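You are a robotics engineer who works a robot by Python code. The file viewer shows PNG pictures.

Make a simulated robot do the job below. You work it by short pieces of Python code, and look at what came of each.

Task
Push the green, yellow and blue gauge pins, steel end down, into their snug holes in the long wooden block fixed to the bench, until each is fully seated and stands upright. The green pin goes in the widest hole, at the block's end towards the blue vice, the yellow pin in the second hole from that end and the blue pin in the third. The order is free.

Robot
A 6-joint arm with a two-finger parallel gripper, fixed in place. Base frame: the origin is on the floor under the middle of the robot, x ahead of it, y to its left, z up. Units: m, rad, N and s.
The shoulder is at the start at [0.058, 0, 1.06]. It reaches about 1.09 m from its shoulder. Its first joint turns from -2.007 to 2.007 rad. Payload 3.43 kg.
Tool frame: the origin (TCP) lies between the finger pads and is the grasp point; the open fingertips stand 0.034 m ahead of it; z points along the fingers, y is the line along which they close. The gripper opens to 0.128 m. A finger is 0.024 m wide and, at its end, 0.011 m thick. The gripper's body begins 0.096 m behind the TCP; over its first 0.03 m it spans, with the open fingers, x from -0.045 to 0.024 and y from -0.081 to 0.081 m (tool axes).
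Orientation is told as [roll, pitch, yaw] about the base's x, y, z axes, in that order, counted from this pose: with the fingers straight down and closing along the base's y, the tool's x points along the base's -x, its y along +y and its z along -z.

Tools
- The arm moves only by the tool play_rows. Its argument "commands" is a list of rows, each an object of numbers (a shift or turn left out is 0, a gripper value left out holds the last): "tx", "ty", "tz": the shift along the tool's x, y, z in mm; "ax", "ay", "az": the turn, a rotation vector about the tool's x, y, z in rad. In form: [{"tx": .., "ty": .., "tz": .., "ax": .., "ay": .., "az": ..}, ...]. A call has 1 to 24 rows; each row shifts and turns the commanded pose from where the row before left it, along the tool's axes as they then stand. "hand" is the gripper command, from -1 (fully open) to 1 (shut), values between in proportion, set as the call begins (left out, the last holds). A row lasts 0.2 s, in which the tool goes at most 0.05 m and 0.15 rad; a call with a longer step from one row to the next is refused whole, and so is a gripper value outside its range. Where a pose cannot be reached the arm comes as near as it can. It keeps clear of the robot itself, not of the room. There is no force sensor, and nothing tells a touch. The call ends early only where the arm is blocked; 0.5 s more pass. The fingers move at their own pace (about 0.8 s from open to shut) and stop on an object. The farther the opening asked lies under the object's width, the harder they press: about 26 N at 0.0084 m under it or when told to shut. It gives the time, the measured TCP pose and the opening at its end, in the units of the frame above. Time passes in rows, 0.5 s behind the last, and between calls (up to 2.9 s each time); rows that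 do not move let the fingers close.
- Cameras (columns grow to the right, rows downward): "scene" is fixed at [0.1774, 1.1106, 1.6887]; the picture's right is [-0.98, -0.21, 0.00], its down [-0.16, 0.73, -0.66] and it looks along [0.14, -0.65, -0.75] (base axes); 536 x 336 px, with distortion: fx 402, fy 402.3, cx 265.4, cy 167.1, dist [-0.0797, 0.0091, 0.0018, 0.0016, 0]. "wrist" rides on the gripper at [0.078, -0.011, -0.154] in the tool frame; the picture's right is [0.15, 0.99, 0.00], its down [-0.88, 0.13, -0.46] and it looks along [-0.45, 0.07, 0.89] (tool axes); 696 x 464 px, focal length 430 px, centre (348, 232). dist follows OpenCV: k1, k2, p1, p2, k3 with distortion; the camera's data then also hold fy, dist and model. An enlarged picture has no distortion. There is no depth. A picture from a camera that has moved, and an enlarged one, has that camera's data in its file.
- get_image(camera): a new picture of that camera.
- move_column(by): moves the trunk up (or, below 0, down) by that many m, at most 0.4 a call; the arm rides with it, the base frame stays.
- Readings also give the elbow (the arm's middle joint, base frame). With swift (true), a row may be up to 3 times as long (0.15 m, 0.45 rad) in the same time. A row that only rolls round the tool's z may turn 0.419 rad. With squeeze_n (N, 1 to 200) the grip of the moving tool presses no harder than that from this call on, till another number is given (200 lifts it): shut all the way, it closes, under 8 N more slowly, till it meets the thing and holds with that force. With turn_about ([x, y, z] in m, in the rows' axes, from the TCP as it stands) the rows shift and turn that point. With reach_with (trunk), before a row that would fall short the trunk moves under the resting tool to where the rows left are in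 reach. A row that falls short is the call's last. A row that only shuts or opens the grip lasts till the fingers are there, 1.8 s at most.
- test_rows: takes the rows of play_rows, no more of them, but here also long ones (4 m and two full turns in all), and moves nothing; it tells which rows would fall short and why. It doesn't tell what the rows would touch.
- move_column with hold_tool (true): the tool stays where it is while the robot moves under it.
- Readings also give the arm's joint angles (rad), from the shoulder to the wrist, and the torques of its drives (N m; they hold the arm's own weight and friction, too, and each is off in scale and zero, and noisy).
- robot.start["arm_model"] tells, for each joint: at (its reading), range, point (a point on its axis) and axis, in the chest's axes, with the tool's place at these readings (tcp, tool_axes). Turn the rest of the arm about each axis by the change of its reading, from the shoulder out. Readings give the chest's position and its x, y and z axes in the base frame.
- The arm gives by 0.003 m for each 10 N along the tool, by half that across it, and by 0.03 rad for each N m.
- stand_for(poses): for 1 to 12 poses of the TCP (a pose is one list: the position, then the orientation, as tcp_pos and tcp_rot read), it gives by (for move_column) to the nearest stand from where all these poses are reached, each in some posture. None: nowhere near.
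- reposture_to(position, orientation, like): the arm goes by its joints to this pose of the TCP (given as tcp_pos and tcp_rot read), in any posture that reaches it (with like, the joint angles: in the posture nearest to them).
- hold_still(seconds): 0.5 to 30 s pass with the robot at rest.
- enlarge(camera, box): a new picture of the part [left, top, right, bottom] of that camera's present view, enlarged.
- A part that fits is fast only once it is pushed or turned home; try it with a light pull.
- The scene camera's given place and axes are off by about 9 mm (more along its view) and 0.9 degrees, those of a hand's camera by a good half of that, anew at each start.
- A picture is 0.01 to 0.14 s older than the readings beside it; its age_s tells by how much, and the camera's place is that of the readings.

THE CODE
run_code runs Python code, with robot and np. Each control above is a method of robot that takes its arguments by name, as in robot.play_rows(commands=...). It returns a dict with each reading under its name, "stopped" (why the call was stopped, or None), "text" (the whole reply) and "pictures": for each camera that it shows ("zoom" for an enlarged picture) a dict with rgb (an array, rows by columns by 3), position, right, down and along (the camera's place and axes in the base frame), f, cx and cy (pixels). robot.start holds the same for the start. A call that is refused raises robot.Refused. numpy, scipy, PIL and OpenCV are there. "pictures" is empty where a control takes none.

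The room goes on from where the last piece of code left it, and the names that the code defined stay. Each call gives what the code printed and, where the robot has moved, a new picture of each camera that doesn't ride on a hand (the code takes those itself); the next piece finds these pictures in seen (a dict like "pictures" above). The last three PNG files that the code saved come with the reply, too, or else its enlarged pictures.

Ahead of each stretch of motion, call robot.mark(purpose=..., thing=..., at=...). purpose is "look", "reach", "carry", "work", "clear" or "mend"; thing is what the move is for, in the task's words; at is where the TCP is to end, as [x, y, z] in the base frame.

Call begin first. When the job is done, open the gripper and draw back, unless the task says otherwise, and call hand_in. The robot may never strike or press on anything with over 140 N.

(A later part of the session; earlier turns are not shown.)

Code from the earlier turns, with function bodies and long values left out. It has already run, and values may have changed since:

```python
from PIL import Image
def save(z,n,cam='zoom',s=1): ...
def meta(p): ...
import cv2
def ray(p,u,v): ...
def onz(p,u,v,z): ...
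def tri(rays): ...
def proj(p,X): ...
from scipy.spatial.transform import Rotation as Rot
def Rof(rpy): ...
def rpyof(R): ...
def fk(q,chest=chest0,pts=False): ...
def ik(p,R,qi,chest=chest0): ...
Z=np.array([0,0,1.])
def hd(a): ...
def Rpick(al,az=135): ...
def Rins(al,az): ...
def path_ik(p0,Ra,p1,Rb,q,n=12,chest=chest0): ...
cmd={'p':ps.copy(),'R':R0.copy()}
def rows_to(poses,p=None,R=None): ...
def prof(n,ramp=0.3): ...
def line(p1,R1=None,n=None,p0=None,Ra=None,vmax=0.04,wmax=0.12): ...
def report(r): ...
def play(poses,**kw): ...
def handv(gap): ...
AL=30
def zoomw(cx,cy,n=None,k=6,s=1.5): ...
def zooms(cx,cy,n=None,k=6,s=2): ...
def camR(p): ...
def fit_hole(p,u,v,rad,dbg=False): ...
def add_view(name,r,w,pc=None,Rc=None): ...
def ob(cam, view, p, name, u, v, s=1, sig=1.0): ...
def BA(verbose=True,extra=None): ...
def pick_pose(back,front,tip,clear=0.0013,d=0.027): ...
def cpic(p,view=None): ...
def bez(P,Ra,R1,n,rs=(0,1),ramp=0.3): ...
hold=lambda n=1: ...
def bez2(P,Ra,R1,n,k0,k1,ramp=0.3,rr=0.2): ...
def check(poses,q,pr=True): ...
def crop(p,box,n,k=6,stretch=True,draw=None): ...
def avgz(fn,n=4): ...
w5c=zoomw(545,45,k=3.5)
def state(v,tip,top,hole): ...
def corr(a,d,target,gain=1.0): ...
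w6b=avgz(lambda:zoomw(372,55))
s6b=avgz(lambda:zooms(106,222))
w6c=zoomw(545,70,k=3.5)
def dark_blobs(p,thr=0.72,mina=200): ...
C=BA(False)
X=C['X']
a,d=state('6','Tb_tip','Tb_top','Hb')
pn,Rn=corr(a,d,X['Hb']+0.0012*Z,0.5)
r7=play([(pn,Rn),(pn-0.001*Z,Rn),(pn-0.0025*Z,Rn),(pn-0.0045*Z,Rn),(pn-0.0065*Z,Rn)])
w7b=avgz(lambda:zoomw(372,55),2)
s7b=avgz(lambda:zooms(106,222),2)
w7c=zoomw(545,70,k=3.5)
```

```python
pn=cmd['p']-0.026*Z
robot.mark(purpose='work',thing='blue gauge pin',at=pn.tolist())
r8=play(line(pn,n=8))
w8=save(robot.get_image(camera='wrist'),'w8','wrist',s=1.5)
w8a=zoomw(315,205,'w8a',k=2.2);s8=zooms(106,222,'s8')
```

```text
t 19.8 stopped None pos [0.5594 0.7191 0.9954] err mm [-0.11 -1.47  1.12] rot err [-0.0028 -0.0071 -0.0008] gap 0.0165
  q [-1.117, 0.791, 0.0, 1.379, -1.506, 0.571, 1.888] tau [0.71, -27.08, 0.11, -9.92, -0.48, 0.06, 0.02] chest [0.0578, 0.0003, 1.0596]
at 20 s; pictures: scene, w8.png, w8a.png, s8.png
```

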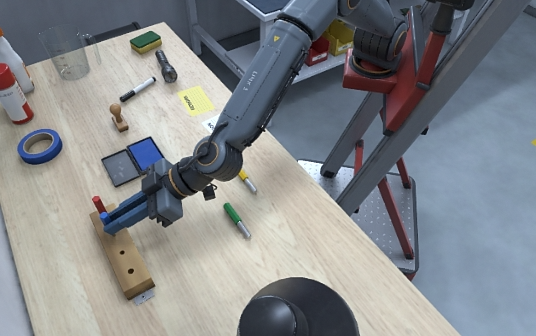

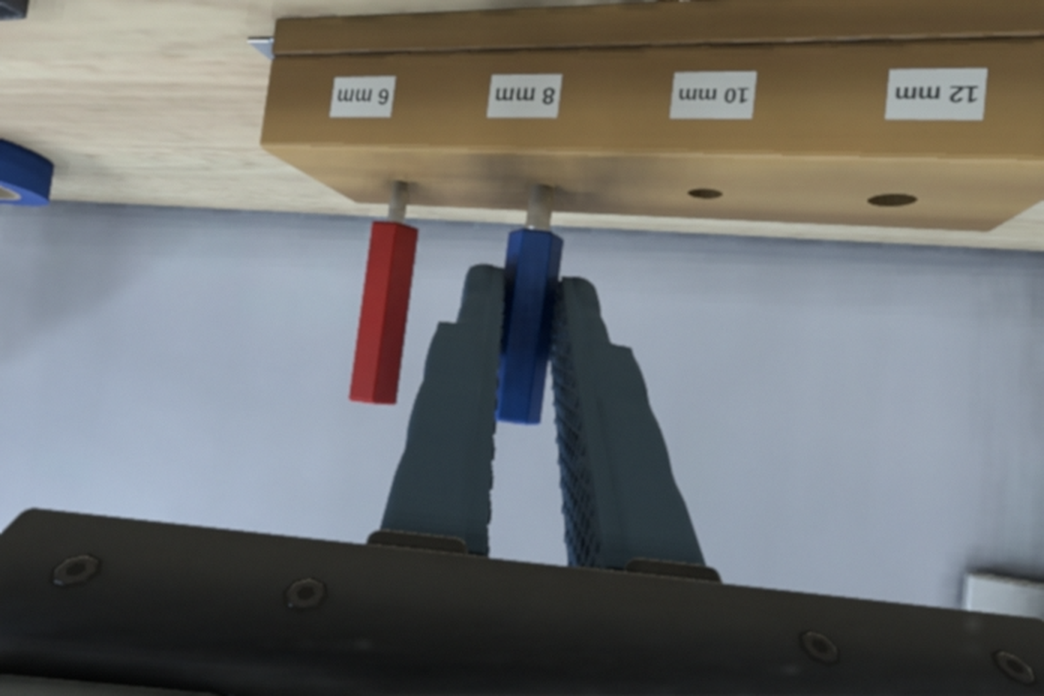

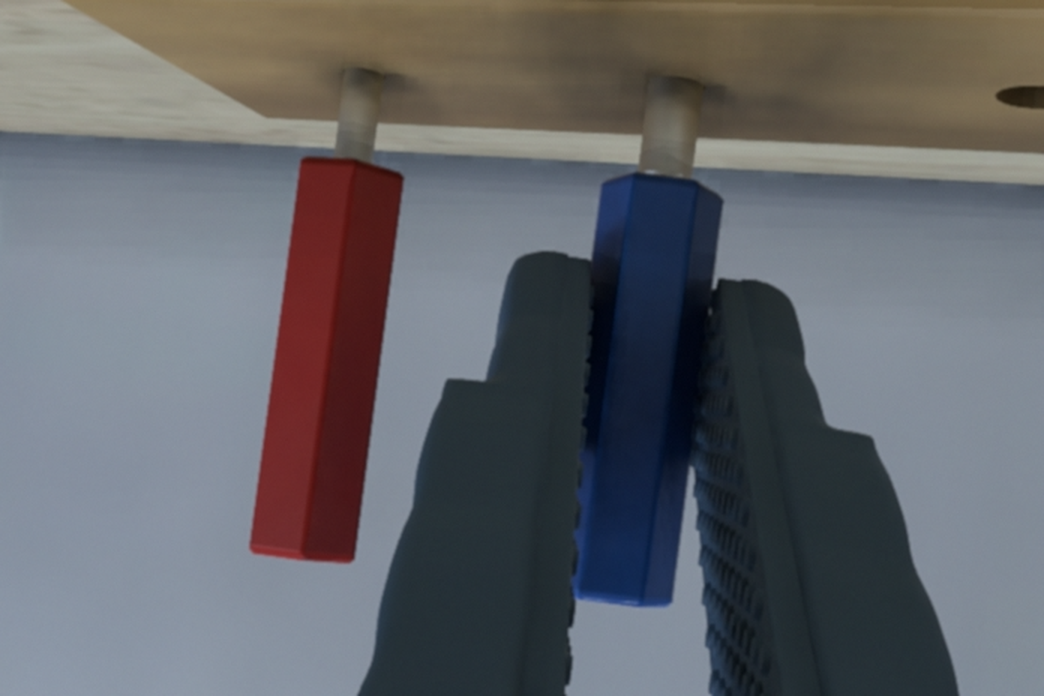

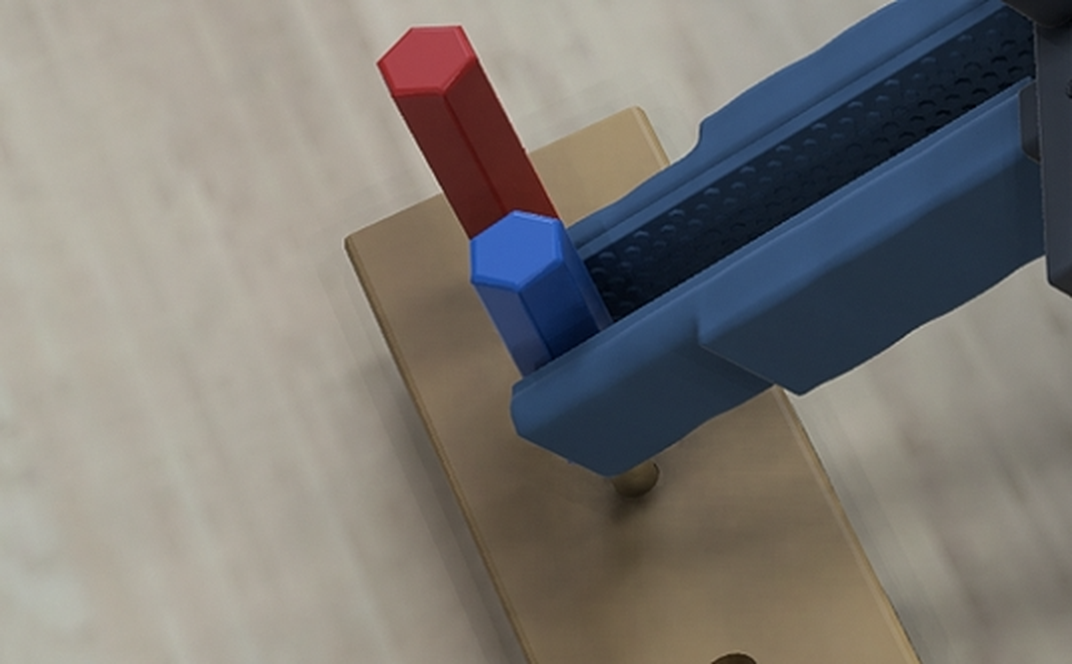

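```python
pn=cmd['p']-0.003*Z
robot.mark(purpose='work',thing='blue gauge pin',at=pn.tolist())
r9=play(line(pn,n=2))
w9a=zoomw(315,205,'w9a',k=2.2);s9=zooms(106,222,'s9')
```

```text
t 20.3 stopped None pos [0.5591 0.719  0.9953] err mm [-0.41 -1.57  4.02] rot err [ 0.0001 -0.0113  0.0009] gap 0.0165
  q [-1.119, 0.792, 0.0, 1.381, -1.517, 0.574, 1.899] tau [0.17, -22.42, 0.32, -7.66, 0.02, -0.34, 0.02] chest [0.0576, 0.0001, 1.0596]
at 20 s; pictures: scene, w9a.png, s9.png
```

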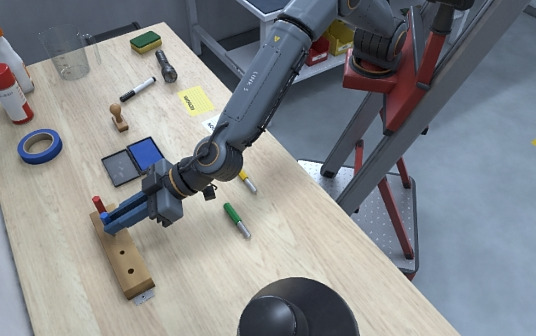

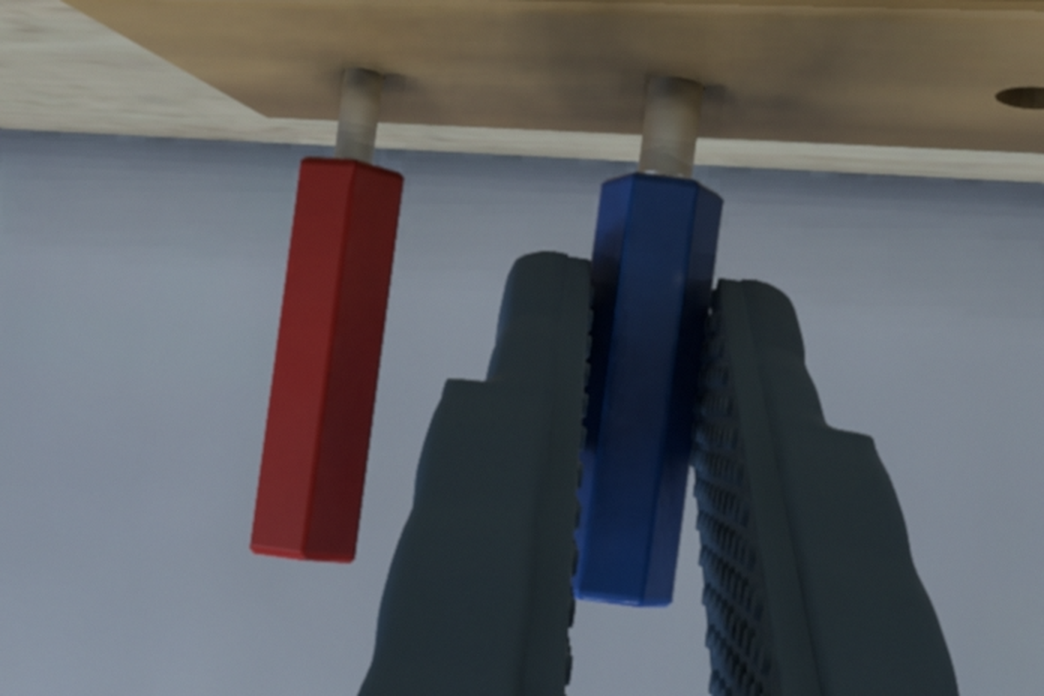

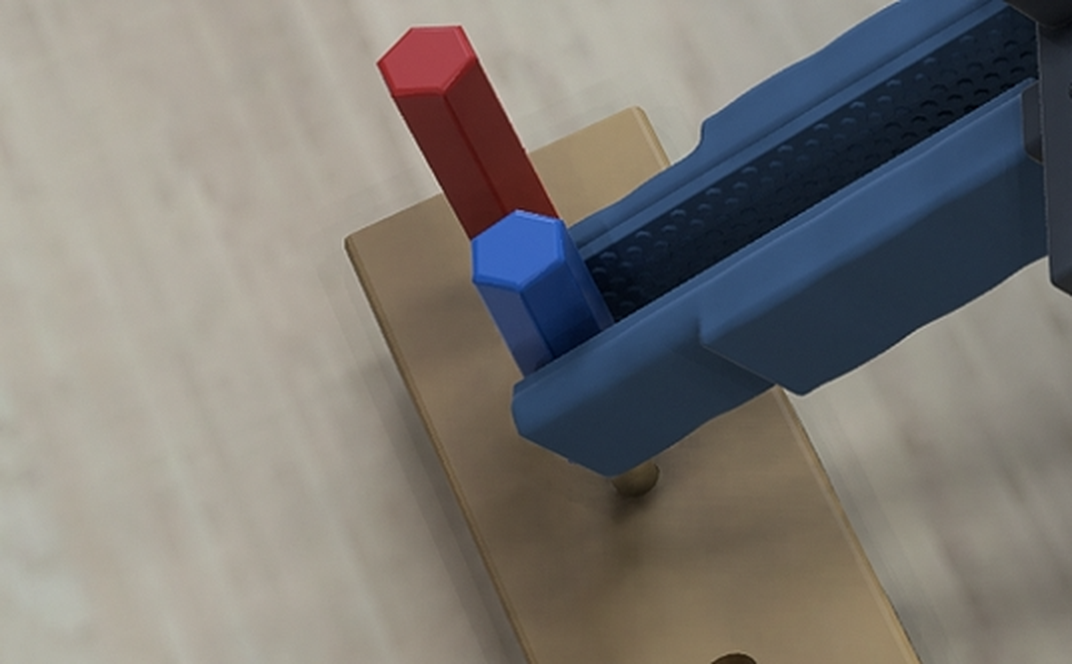

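```python
py,Ry=pick_pose(X['yrb'],X['yrf'],X['ytip'],clear=0.0008);print(py)
robot.mark(purpose='clear',thing='blue gauge pin',at=(cmd['p']+0.0025*Z).tolist())
r10=play([(cmd['p']+0.0025*Z,cmd['R'])]*3,hand=handv(0.038))
assert r10['finger_gap']>0.033
pre=py+0.03*Z
poses=bez2([cmd['p'],cmd['p']-0.10*hd(25)+0.08*Z,pre+0.14*Z,pre],cmd['R'],Ry,24,4,22)
check(poses,r10['joint angles']);print(robot.test_rows(commands=rows_to(poses))['text'])
```

```text
[0.3752 0.4701 0.9364]
t 21.3 stopped None pos [0.5599 0.7191 0.9937] err mm [ 0.39 -1.47 -0.08] rot err [ 0.0001 -0.0036  0.0011] gap 0.0378
  q [-1.117, 0.792, 0.0, 1.381, -1.506, 0.569, 1.892] tau [0.85, -30.53, -0.07, -12.04, -0.73, 0.35, -0.05] chest [0.0579, 0.0005, 1.0595]
[0.558 0.72  0.995] tip [0.581 0.732 0.91 ] minz body 0.978 step 2 0.0 dq 0.01 q5 0.57
[0.555 0.718 0.998] tip [0.577 0.73  0.913] minz body 0.981 step 5 0.0 dq 0.01 q5 0.57
[0.549 0.715 1.002] tip [0.572 0.727 0.918] minz body 0.986 step 8 0.0 dq 0.02 q5 0.57
[0.542 0.71  1.009] tip [0.564 0.722 0.924] minz body 0.992 step 11 0.0 dq 0.03 q5 0.58
[0.532 0.703 1.016] tip [0.553 0.715 0.932] minz body 1.002 step 14 0.018 dq 0.03 q5 0.59
[0.52  0.693 1.025] tip [0.538 0.705 0.939] minz body 1.018 step 17 0.055 dq 0.1 q5 0.59
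[0.507 0.68  1.034] tip [0.518 0.692 0.948] minz body 1.039 step 21 0.091 dq 0.16 q5 0.6
[0.493 0.664 1.043] tip [0.496 0.678 0.956] minz body 1.066 step 23 0.127 dq 0.21 q5 0.63
[0.479 0.647 1.05 ] tip [0.473 0.663 0.963] minz body 1.091 step 23 0.131 dq 0.19 q5 0.66
[0.466 0.63  1.055] tip [0.451 0.647 0.97 ] minz body 1.102 step 23 0.131 dq 0.17 q5 0.7
[0.453 0.611 1.06 ] tip [0.43  0.631 0.977] minz body 1.111 step 23 0.131 dq 0.16 q5 0.75
[0.441 0.592 1.062] tip [0.41  0.615 0.983] minz body 1.119 step 23 0.131 dq 0.14 q5 0.79
[0.429 0.572 1.063] tip [0.391 0.6   0.988] minz body 1.125 step 23 0.131 dq 0.13 q5 0.83
[0.418 0.553 1.061] tip [0.374 0.584 0.991] minz body 1.129 step 23 0.131 dq 0.13 q5 0.86
[0.407 0.533 1.056] tip [0.358 0.568 0.992] minz body 1.13 step 23 0.131 dq 0.12 q5 0.89
[0.397 0.514 1.048] tip [0.343 0.554 0.991] minz body 1.12 step 23 0.131 dq 0.12 q5 0.92
[0.388 0.497 1.036] tip [0.331 0.541 0.985] minz body 1.105 step 23 0.131 dq 0.12 q5 0.94
[0.382 0.484 1.021] tip [0.323 0.534 0.977] minz body 1.087 step 21 0.131 dq 0.11 q5 0.96
[0.378 0.477 1.005] tip [0.318 0.53  0.97 ] minz body 1.069 step 17 0.127 dq 0.11 q5 0.98
[0.376 0.473 0.992] tip [0.316 0.529 0.961] minz body 1.054 step 14 0.091 dq 0.07 q5 1.0
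[0.376 0.471 0.981] tip [0.316 0.53  0.954] minz body 1.042 step 11 0.055 dq 0.05 q5 1.01
[0.375 0.47  0.973] tip [0.316 0.53  0.947] minz body 1.033 step 8 0.018 dq 0.02 q5 1.0
[0.375 0.47  0.968] tip [0.315 0.529 0.942] minz body 1.029 step 5 0.0 dq 0.01 q5 0.99
[0.375 0.47  0.966] tip [0.315 0.529 0.941] minz body 1.027 step 2 0.0 dq 0.0 q5 0.99
every row is in reach
at 21 s; pictures: scene
```

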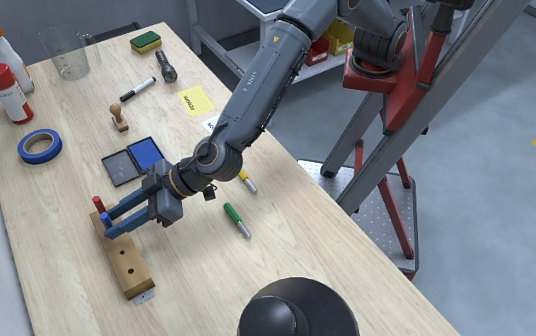

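```python
robot.mark(purpose='reach',thing='yellow gauge pin',at=py.tolist())
r11=play(poses)
w11=save(robot.get_image(camera='wrist'),'w11','wrist',s=1.5);add_view('11',r11,w11,cmd['p'].copy(),cmd['R'].copy())
w11a=zoomw(350,180,'w11a',k=1.9);s11=zooms(240,175,'s11')
```

```text
t 26.5 stopped None pos [0.3758 0.4693 0.9663] err mm [ 0.55 -0.76 -0.11] rot err [-0.0037 -0.      0.0016] gap 0.0378
  q [-0.752, 0.428, 0.0, 1.85, 0.637, 0.993, 1.143] tau [0.37, -22.38, -0.02, -9.78, 0.14, 0.32, -0.06] chest [0.058, 0.0005, 1.0595]
at 27 s; pictures: scene, w11.png, w11a.png, s11.png
```

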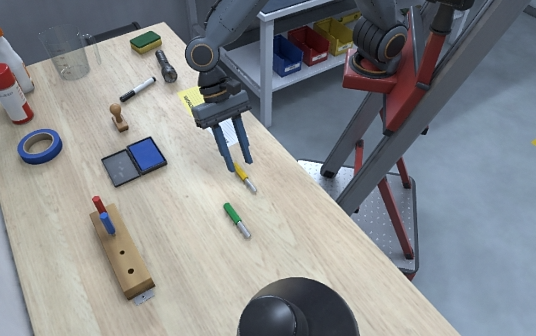

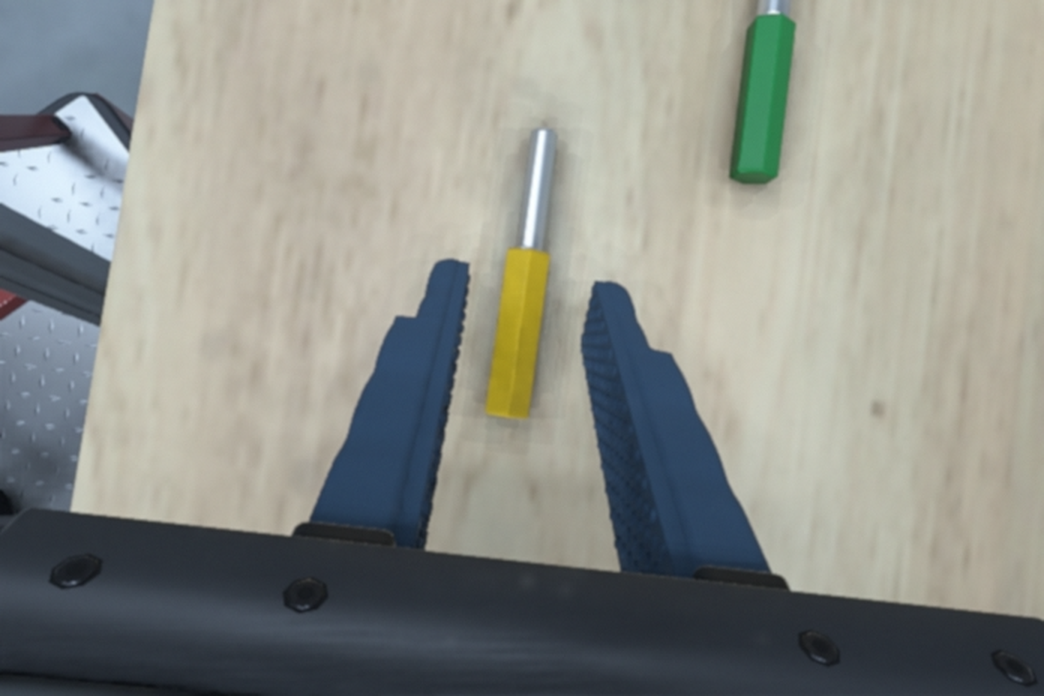

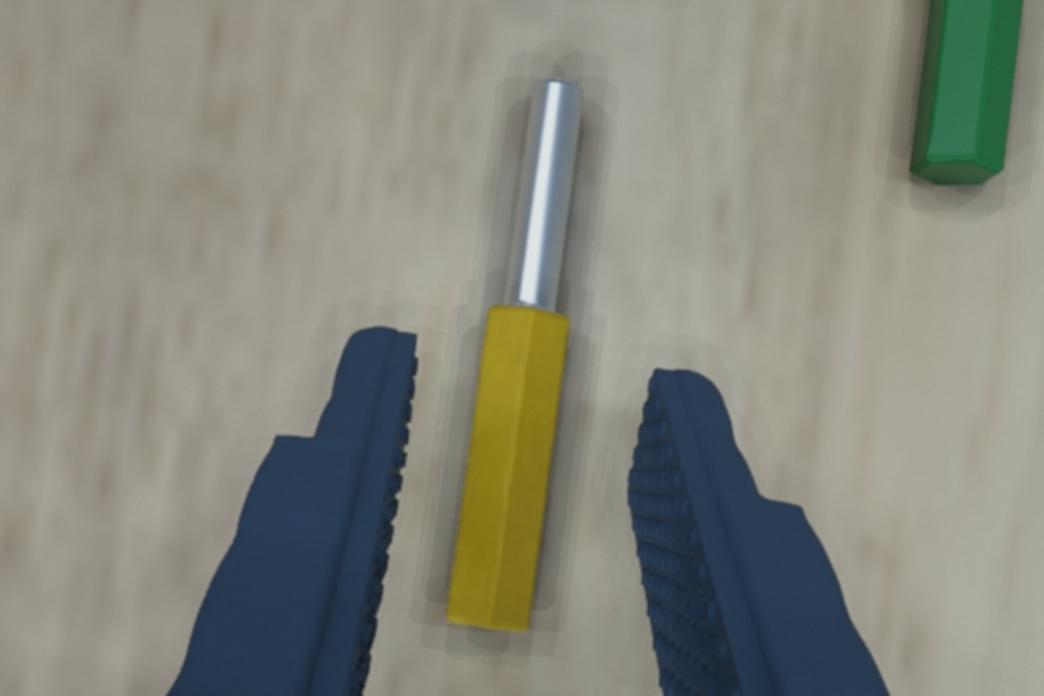

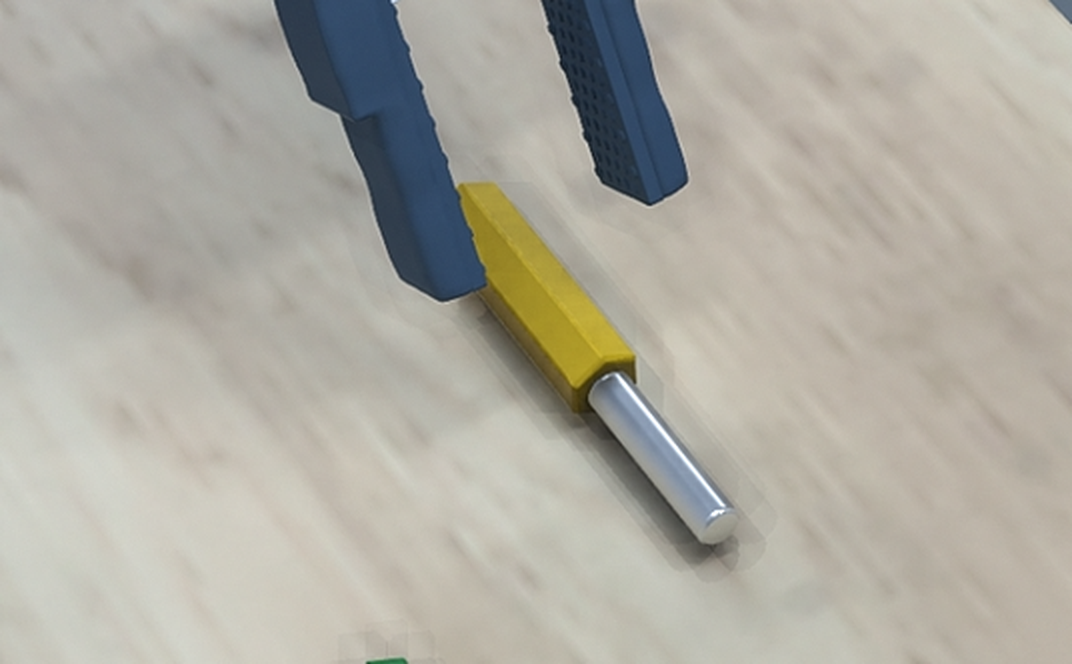

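```python
ob('w','11',w11a,'yrf',533,309,1.5,1.5);ob('w','11',w11a,'yrb',494,627,1.5,1.5);ob('w','11',w11a,'ytip',561,83,1.5,2)
ob('s',None,s11,'yrf',603,358,2,1);ob('s',None,s11,'ytip',719,527,2,1);ob('w','11',w11,'Bspot',878,408,1.5,0.7)
C=BA(False);X=C['X'];print(C['zb'],X['yrb'],X['yrf'],X['ytip'])
pv,Rv=C['V']['11'];print([Rv.T@(X[n]-pv) for n in ('yrb','yrf','ytip')])
py,Ry=pick_pose(X['yrb'],X['yrf'],X['ytip'],clear=0.0008);print(py)
robot.mark(purpose='reach',thing='yellow gauge pin',at=py.tolist())
r12=play(line(py,Ry,n=4))
w12a=zoomw(355,170,'w12a',k=1.9);s12=zooms(240,175,'s12')
```

```text
0.9001482791261811 [0.3903 0.4555 0.9173] [0.3484 0.4967 0.9176] [0.3164 0.5289 0.9094]
[array([-0.0417,  0.0005,  0.0319]), array([0.0095, 0.0002, 0.061 ]), array([0.0447, 0.0005, 0.0907])]
[0.3759 0.4697 0.9363]
t 27.6 stopped None pos [0.3761 0.4679 0.9356] err mm [ 0.2  -1.77 -0.75] rot err [-0.0037 -0.      0.0024] gap 0.0378
  q [-0.75, 0.469, 0.0, 1.869, 0.661, 0.946, 1.096] tau [0.6, -22.38, 0.44, -9.55, 0.25, 0.24, -0.01] chest [0.0579, 0.0005, 1.0595]
at 28 s; pictures: scene, w12a.png, s12.png
```

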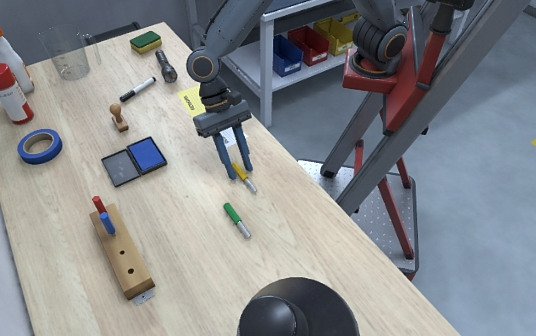

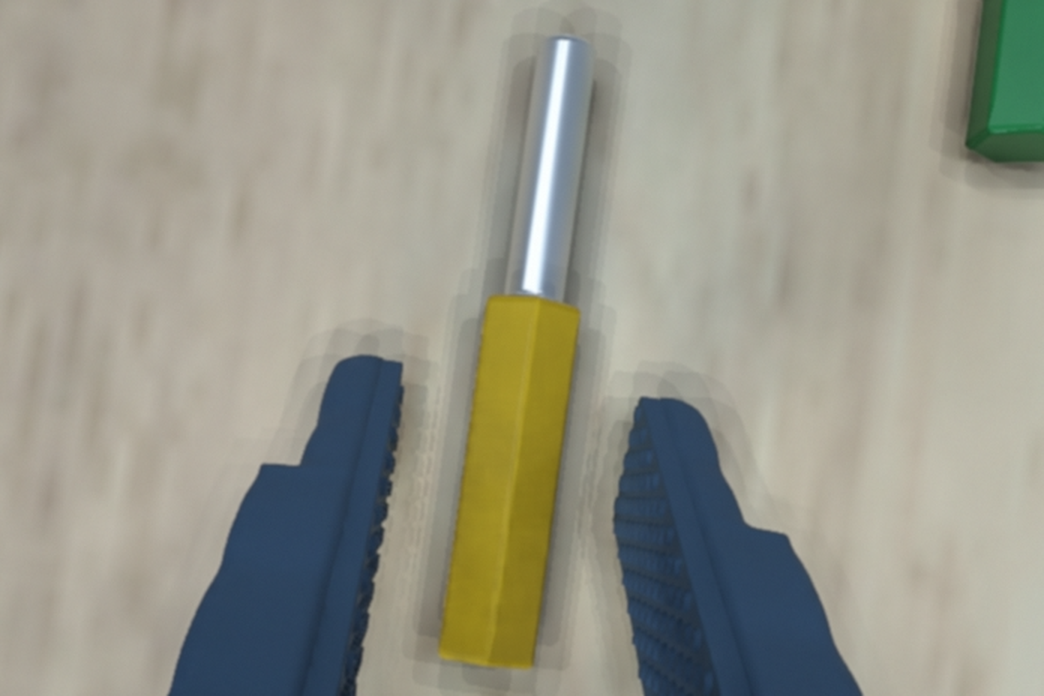

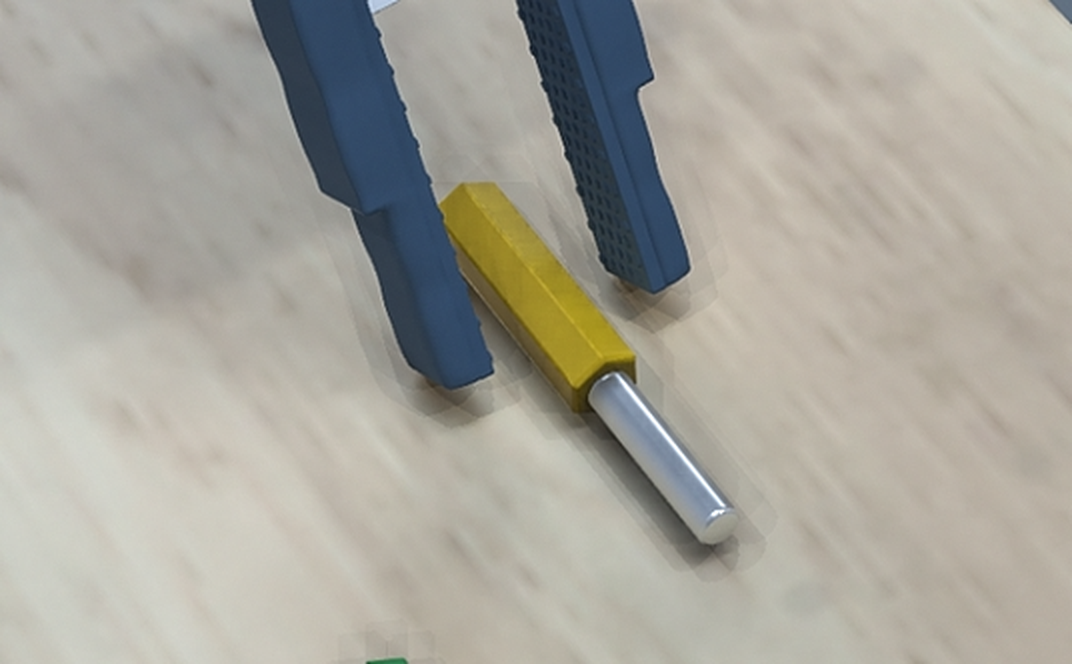

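```python
robot.mark(purpose='reach',thing='yellow gauge pin',at=cmd['p'].tolist())
r13=play(hold(1),hand=1)
w13a=zoomw(355,170,'w13a',k=1.9);s13=zooms(240,175,'s13');add_view('13',r13,w13a,cmd['p'].copy(),cmd['R'].copy())
```

```text
t 28.6 stopped None pos [0.3761 0.4681 0.9356] err mm [ 0.2  -1.57 -0.75] rot err [-0.0037 -0.      0.0024] gap 0.0166
  q [-0.75, 0.469, 0.0, 1.868, 0.661, 0.944, 1.098] tau [0.56, -21.82, 0.32, -10.08, 0.21, 0.32, -0.06] chest [0.0579, 0.0004, 1.0595]
at 29 s; pictures: scene, w13a.png, s13.png
```

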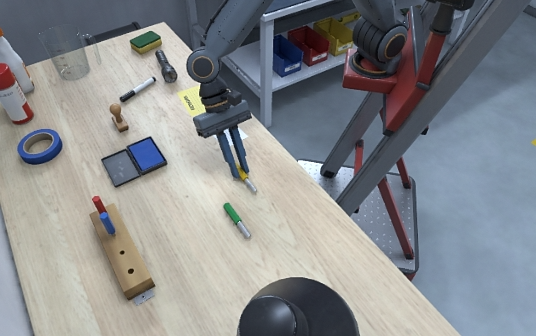

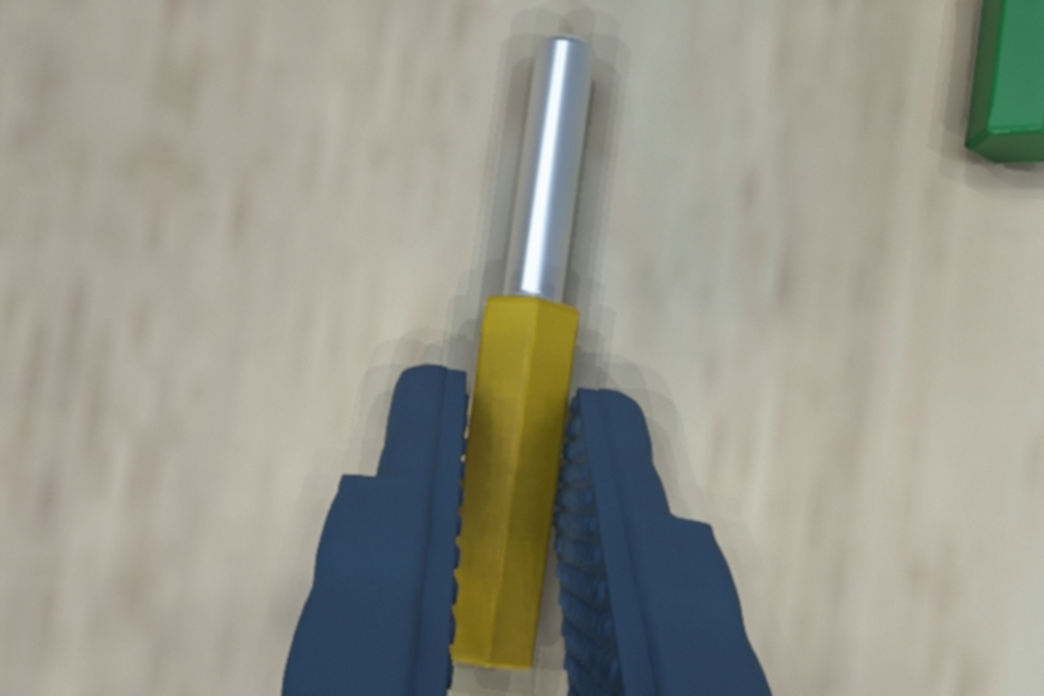

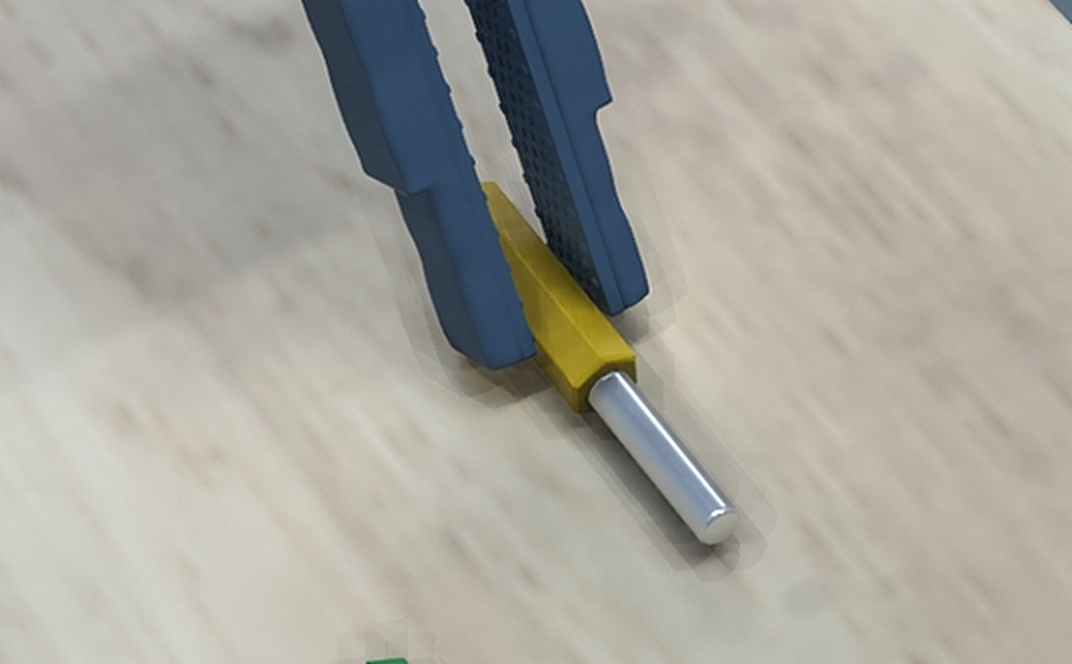

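```python
def ins_pose(tipT,topT,hole,h,az=25):
    R=Rins(AL,az);d=R@(topT-tipT);d/=np.linalg.norm(d);R=Rot.from_rotvec(np.cross(d,Z)).as_matrix()@R
    return hole+h*Z-R@tipT-np.array([0.0005,-0.0009,0.0005]),R
pi,Ri=ins_pose(np.array([0.0597,-0.0002,0.0660]),np.array([-0.0307,0.0002,0.0132]),X['Hy'],0.006)
poses=bez2([cmd['p'],cmd['p']+0.17*Z,pi+0.13*Z-0.04*hd(55),pi],cmd['R'],Ri,24,2,21)
check(poses,r13['joint angles']);t=robot.test_rows(commands=rows_to(poses))['text'];print(t)
assert 'every row' in t
robot.mark(purpose='carry',thing='yellow gauge pin',at=pi.tolist())
r14=play(poses)
w14b=avgz(lambda:zoomw(372,55));s14b=avgz(lambda:zooms(113,237));add_view('14',r14,w14b,cmd['p'].copy(),cmd['R'].copy())
w14d=zoomw(352,218,'w14d',k=3)
crop(s14b,(190,10,390,290),'a',k=4);crop(w14b,(220,140,460,370),'b',k=4)
```

```text
[0.376 0.47  0.938] tip [0.316 0.529 0.912] minz body 0.999 step 2 0.0 dq 0.0 q5 0.95
[0.376 0.47  0.944] tip [0.316 0.529 0.918] minz body 1.004 step 5 0.0 dq 0.01 q5 0.95
[0.376 0.47  0.953] tip [0.316 0.529 0.926] minz body 1.014 step 9 0.016 dq 0.02 q5 0.96
[0.377 0.472 0.965] tip [0.317 0.529 0.936] minz body 1.027 step 13 0.049 dq 0.04 q5 0.96
[0.379 0.476 0.981] tip [0.319 0.53  0.947] minz body 1.045 step 16 0.082 dq 0.07 q5 0.95
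[0.382 0.483 1.   ] tip [0.323 0.533 0.958] minz body 1.066 step 20 0.115 dq 0.1 q5 0.93
[0.388 0.494 1.02 ] tip [0.33  0.54  0.972] minz body 1.089 step 24 0.125 dq 0.11 q5 0.92
[0.395 0.509 1.04 ] tip [0.341 0.55  0.985] minz body 1.112 step 26 0.125 dq 0.12 q5 0.92
[0.404 0.527 1.058] tip [0.353 0.564 0.996] minz body 1.132 step 26 0.125 dq 0.11 q5 0.92
[0.414 0.546 1.072] tip [0.368 0.579 1.005] minz body 1.143 step 26 0.125 dq 0.11 q5 0.91
[0.424 0.567 1.084] tip [0.384 0.596 1.011] minz body 1.149 step 26 0.125 dq 0.11 q5 0.9
[0.435 0.589 1.093] tip [0.401 0.614 1.016] minz body 1.153 step 26 0.125 dq 0.12 q5 0.89
[0.447 0.612 1.1  ] tip [0.419 0.634 1.019] minz body 1.155 step 26 0.125 dq 0.12 q5 0.87
[0.458 0.635 1.103] tip [0.439 0.654 1.019] minz body 1.153 step 26 0.125 dq 0.12 q5 0.84
[0.47  0.659 1.104] tip [0.459 0.675 1.018] minz body 1.149 step 26 0.125 dq 0.13 q5 0.81
[0.482 0.682 1.101] tip [0.479 0.696 1.014] minz body 1.137 step 26 0.125 dq 0.14 q5 0.77
[0.494 0.704 1.094] tip [0.499 0.717 1.007] minz body 1.112 step 26 0.125 dq 0.15 q5 0.73
[0.504 0.723 1.083] tip [0.517 0.735 0.997] minz body 1.085 step 24 0.115 dq 0.16 q5 0.7
[0.511 0.737 1.071] tip [0.53  0.748 0.985] minz body 1.062 step 20 0.082 dq 0.13 q5 0.67
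[0.517 0.746 1.058] tip [0.539 0.757 0.974] minz body 1.043 step 16 0.049 dq 0.09 q5 0.66
[0.52  0.752 1.047] tip [0.543 0.763 0.963] minz body 1.03 step 13 0.016 dq 0.04 q5 0.65
[0.522 0.755 1.039] tip [0.545 0.766 0.955] minz body 1.022 step 9 0.0 dq 0.02 q5 0.65
[0.523 0.757 1.034] tip [0.546 0.768 0.95 ] minz body 1.017 step 5 0.0 dq 0.01 q5 0.65
[0.524 0.757 1.032] tip [0.546 0.768 0.948] minz body 1.015 step 2 0.0 dq 0.0 q5 0.65
every row is in reach
t 33.6 stopped None pos [0.5232 0.7559 1.0307] err mm [-0.32 -1.39 -1.51] rot err [-0.0036 -0.0026  0.0008] gap 0.0166
  q [-1.187, 0.796, 0.0, 1.276, -1.344, 0.648, 1.724] tau [1.21, -30.6, 0.16, -12.35, -0.92, 0.07, -0.03] chest [0.0579, 0.0006, 1.0595]
at 34 s; pictures: scene, w14d.png, a.png, b.png
```

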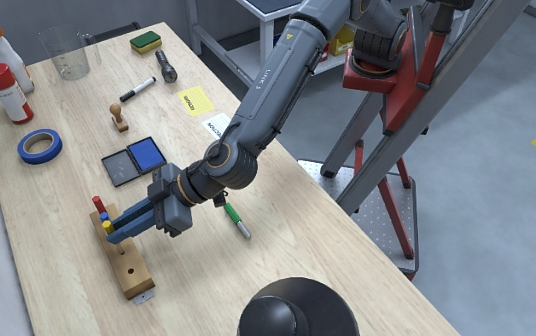

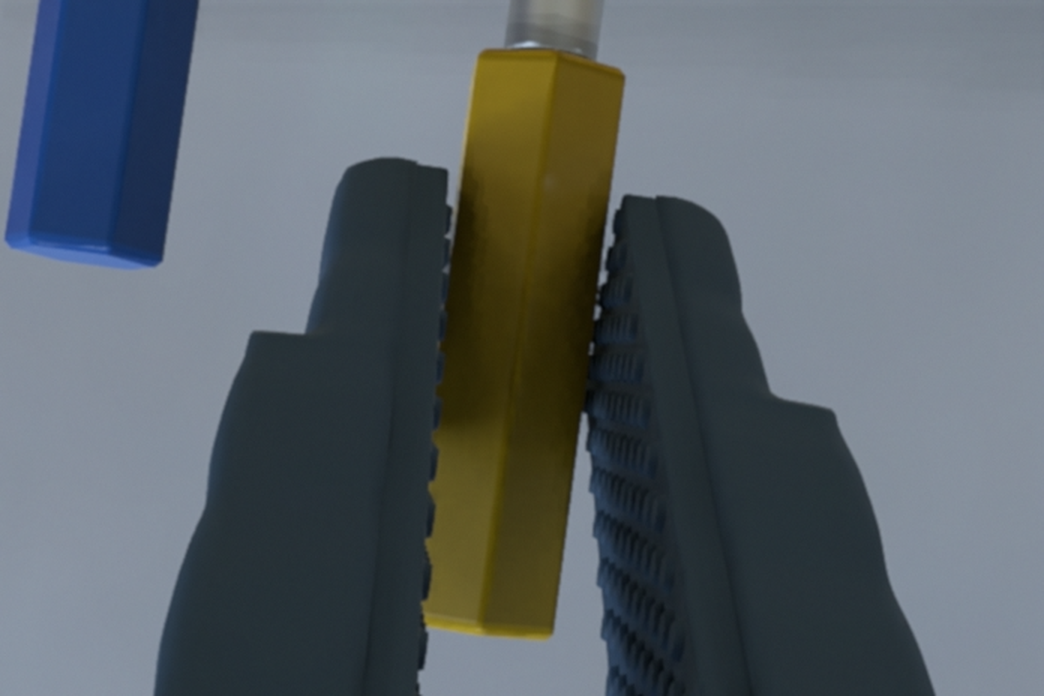

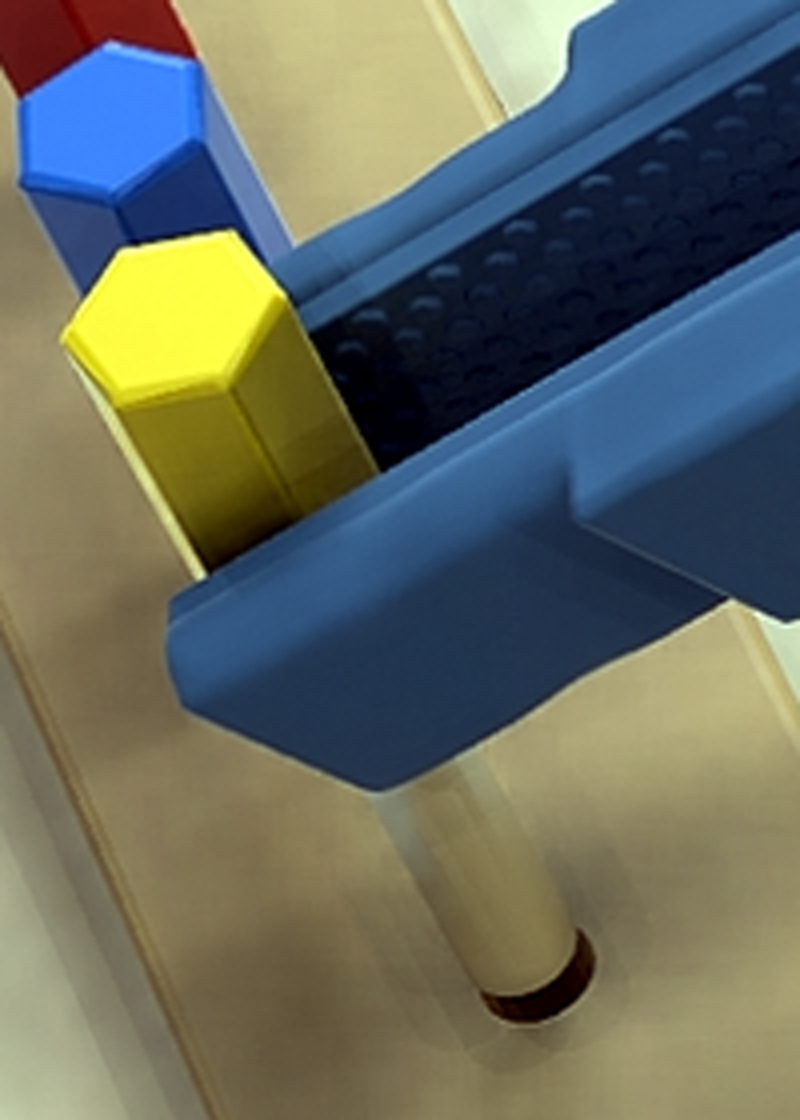

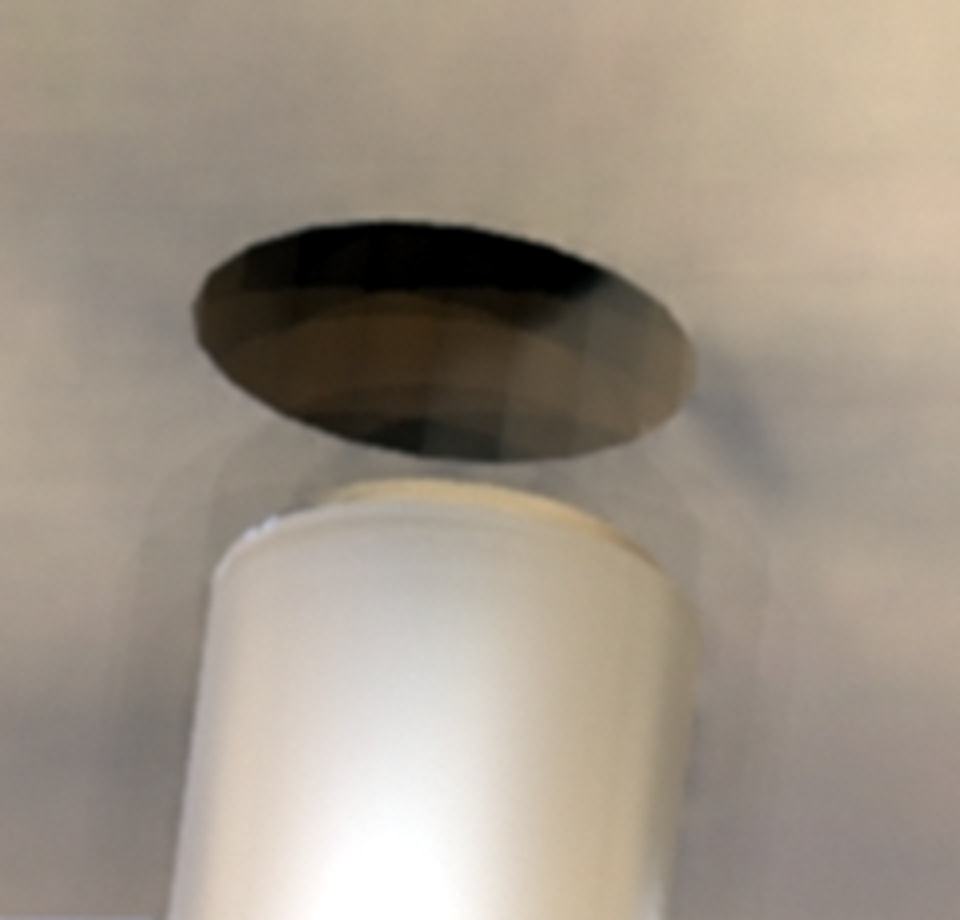

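```python
def circ3(p,c,r,ax=Z,n=36):
    e1=np.cross(ax,[1,0,0]);e1/=np.linalg.norm(e1);e2=np.cross(ax,e1)
    return [proj(p,c+r*(np.cos(a)*e1+np.sin(a)*e2)) for a in np.linspace(0,2*np.pi,n,endpoint=False)]
ob('w','14',w14b,'Hy',331,225.4,1,0.7);ob('w','14',w14b,'Ty_tip',333.9,290.3,1,1)
ob('w','14',w14d,'Ty_top',486,629,1.5,1.5);ob('s','14',s14b,'Ty_top',234.0,88.8,1,0.5)
w14c=zoomw(500,70,k=3.5);print(dark_blobs(w14c,0.82))
crop(s14b,(275,195,355,275),'a',k=12)
print(proj(cpic(s14b),X['Hy']))
```

```text
[(387.9, 425.63, [34.7, 712.7], 0.594), (366.53, 248.33, [41.7, 722.5], 0.651), (266.07, 174.98, [45.4, 98.8], 0.999), (381.2, 82.52, [166.9, 515.7], 0.123)]
[323.9959 252.8362]
at 34 s; pictures: a.png
```

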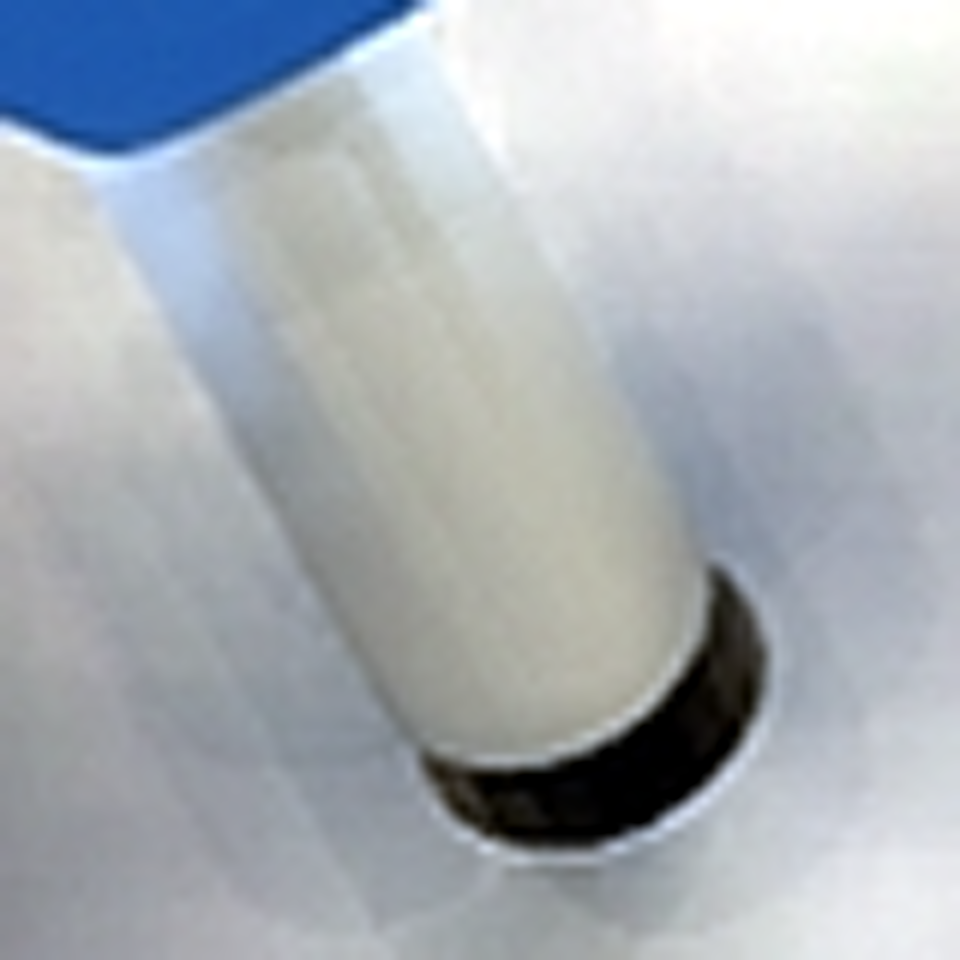

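```python
ob('s','14',s14b,'Ty_tip',320.0,246.7,1,0.3);ob('w','14',w14c,'Hg',266.5,175.1,1,0.6)
C=BA(False);X=C['X'];print(C['x'][:17],X['Hy'],X['Ty_tip'],X['Ty_top'])
a,d=state('14','Ty_tip','Ty_top','Hy');print('along heading, lateral',(a-X['Hy'])@hd(25)*1000,(a-X['Hy'])@hd(115)*1000)
```

```text
[ 0.0049 -0.003  -0.0013 -0.0031 -0.0103 -0.0024  0.0012  0.0003 -0.0069
  0.0047  0.0089 -0.0084 -0.0003  0.0009 -0.0005  0.9001  0.9418] [0.5483 0.7677 0.9418] [ 0.0595 -0.0001  0.0663] [-0.0311  0.001   0.0137]
tip-hole mm [-0.37  0.72  5.35] axis [-0.0028  0.0091  1.    ] len 0.10474020995453592 view-cmd [-0.34 -0.43 -0.32] [-0.0019 -0.0022  0.0007]
along heading, lateral -0.03221294828838281 0.8101231032178076
at 34 s; pictures: none, as the robot has not moved
```

```python
pn,Rn=corr(a,d,X['Hy']+0.0016*Z,0.8)
robot.mark(purpose='carry',thing='yellow gauge pin',at=pn.tolist())
r15=play(line(pn,Rn,n=3))
w15b=avgz(lambda:zoomw(372,55),2);s15b=avgz(lambda:zooms(113,237),2);add_view('15',r15,w15b,cmd['p'].copy(),cmd['R'].copy())
crop(s15b,(275,195,355,275),'a',k=12);crop(w15b,(220,140,460,370),'b',k=4)
```

```text
t 34.5 stopped None pos [0.5241 0.7556 1.0281] err mm [ 0.02 -0.35 -0.33] rot err [-0.0032 -0.0035  0.0018] gap 0.0166
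  q [-1.183, 0.794, 0.0, 1.29, -1.361, 0.639, 1.751] tau [0.9, -30.99, 0.32, -12.42, -1.01, 0.19, -0.07] chest [0.0579, 0.0005, 1.0595]
at 35 s; pictures: scene, a.png, b.png
```

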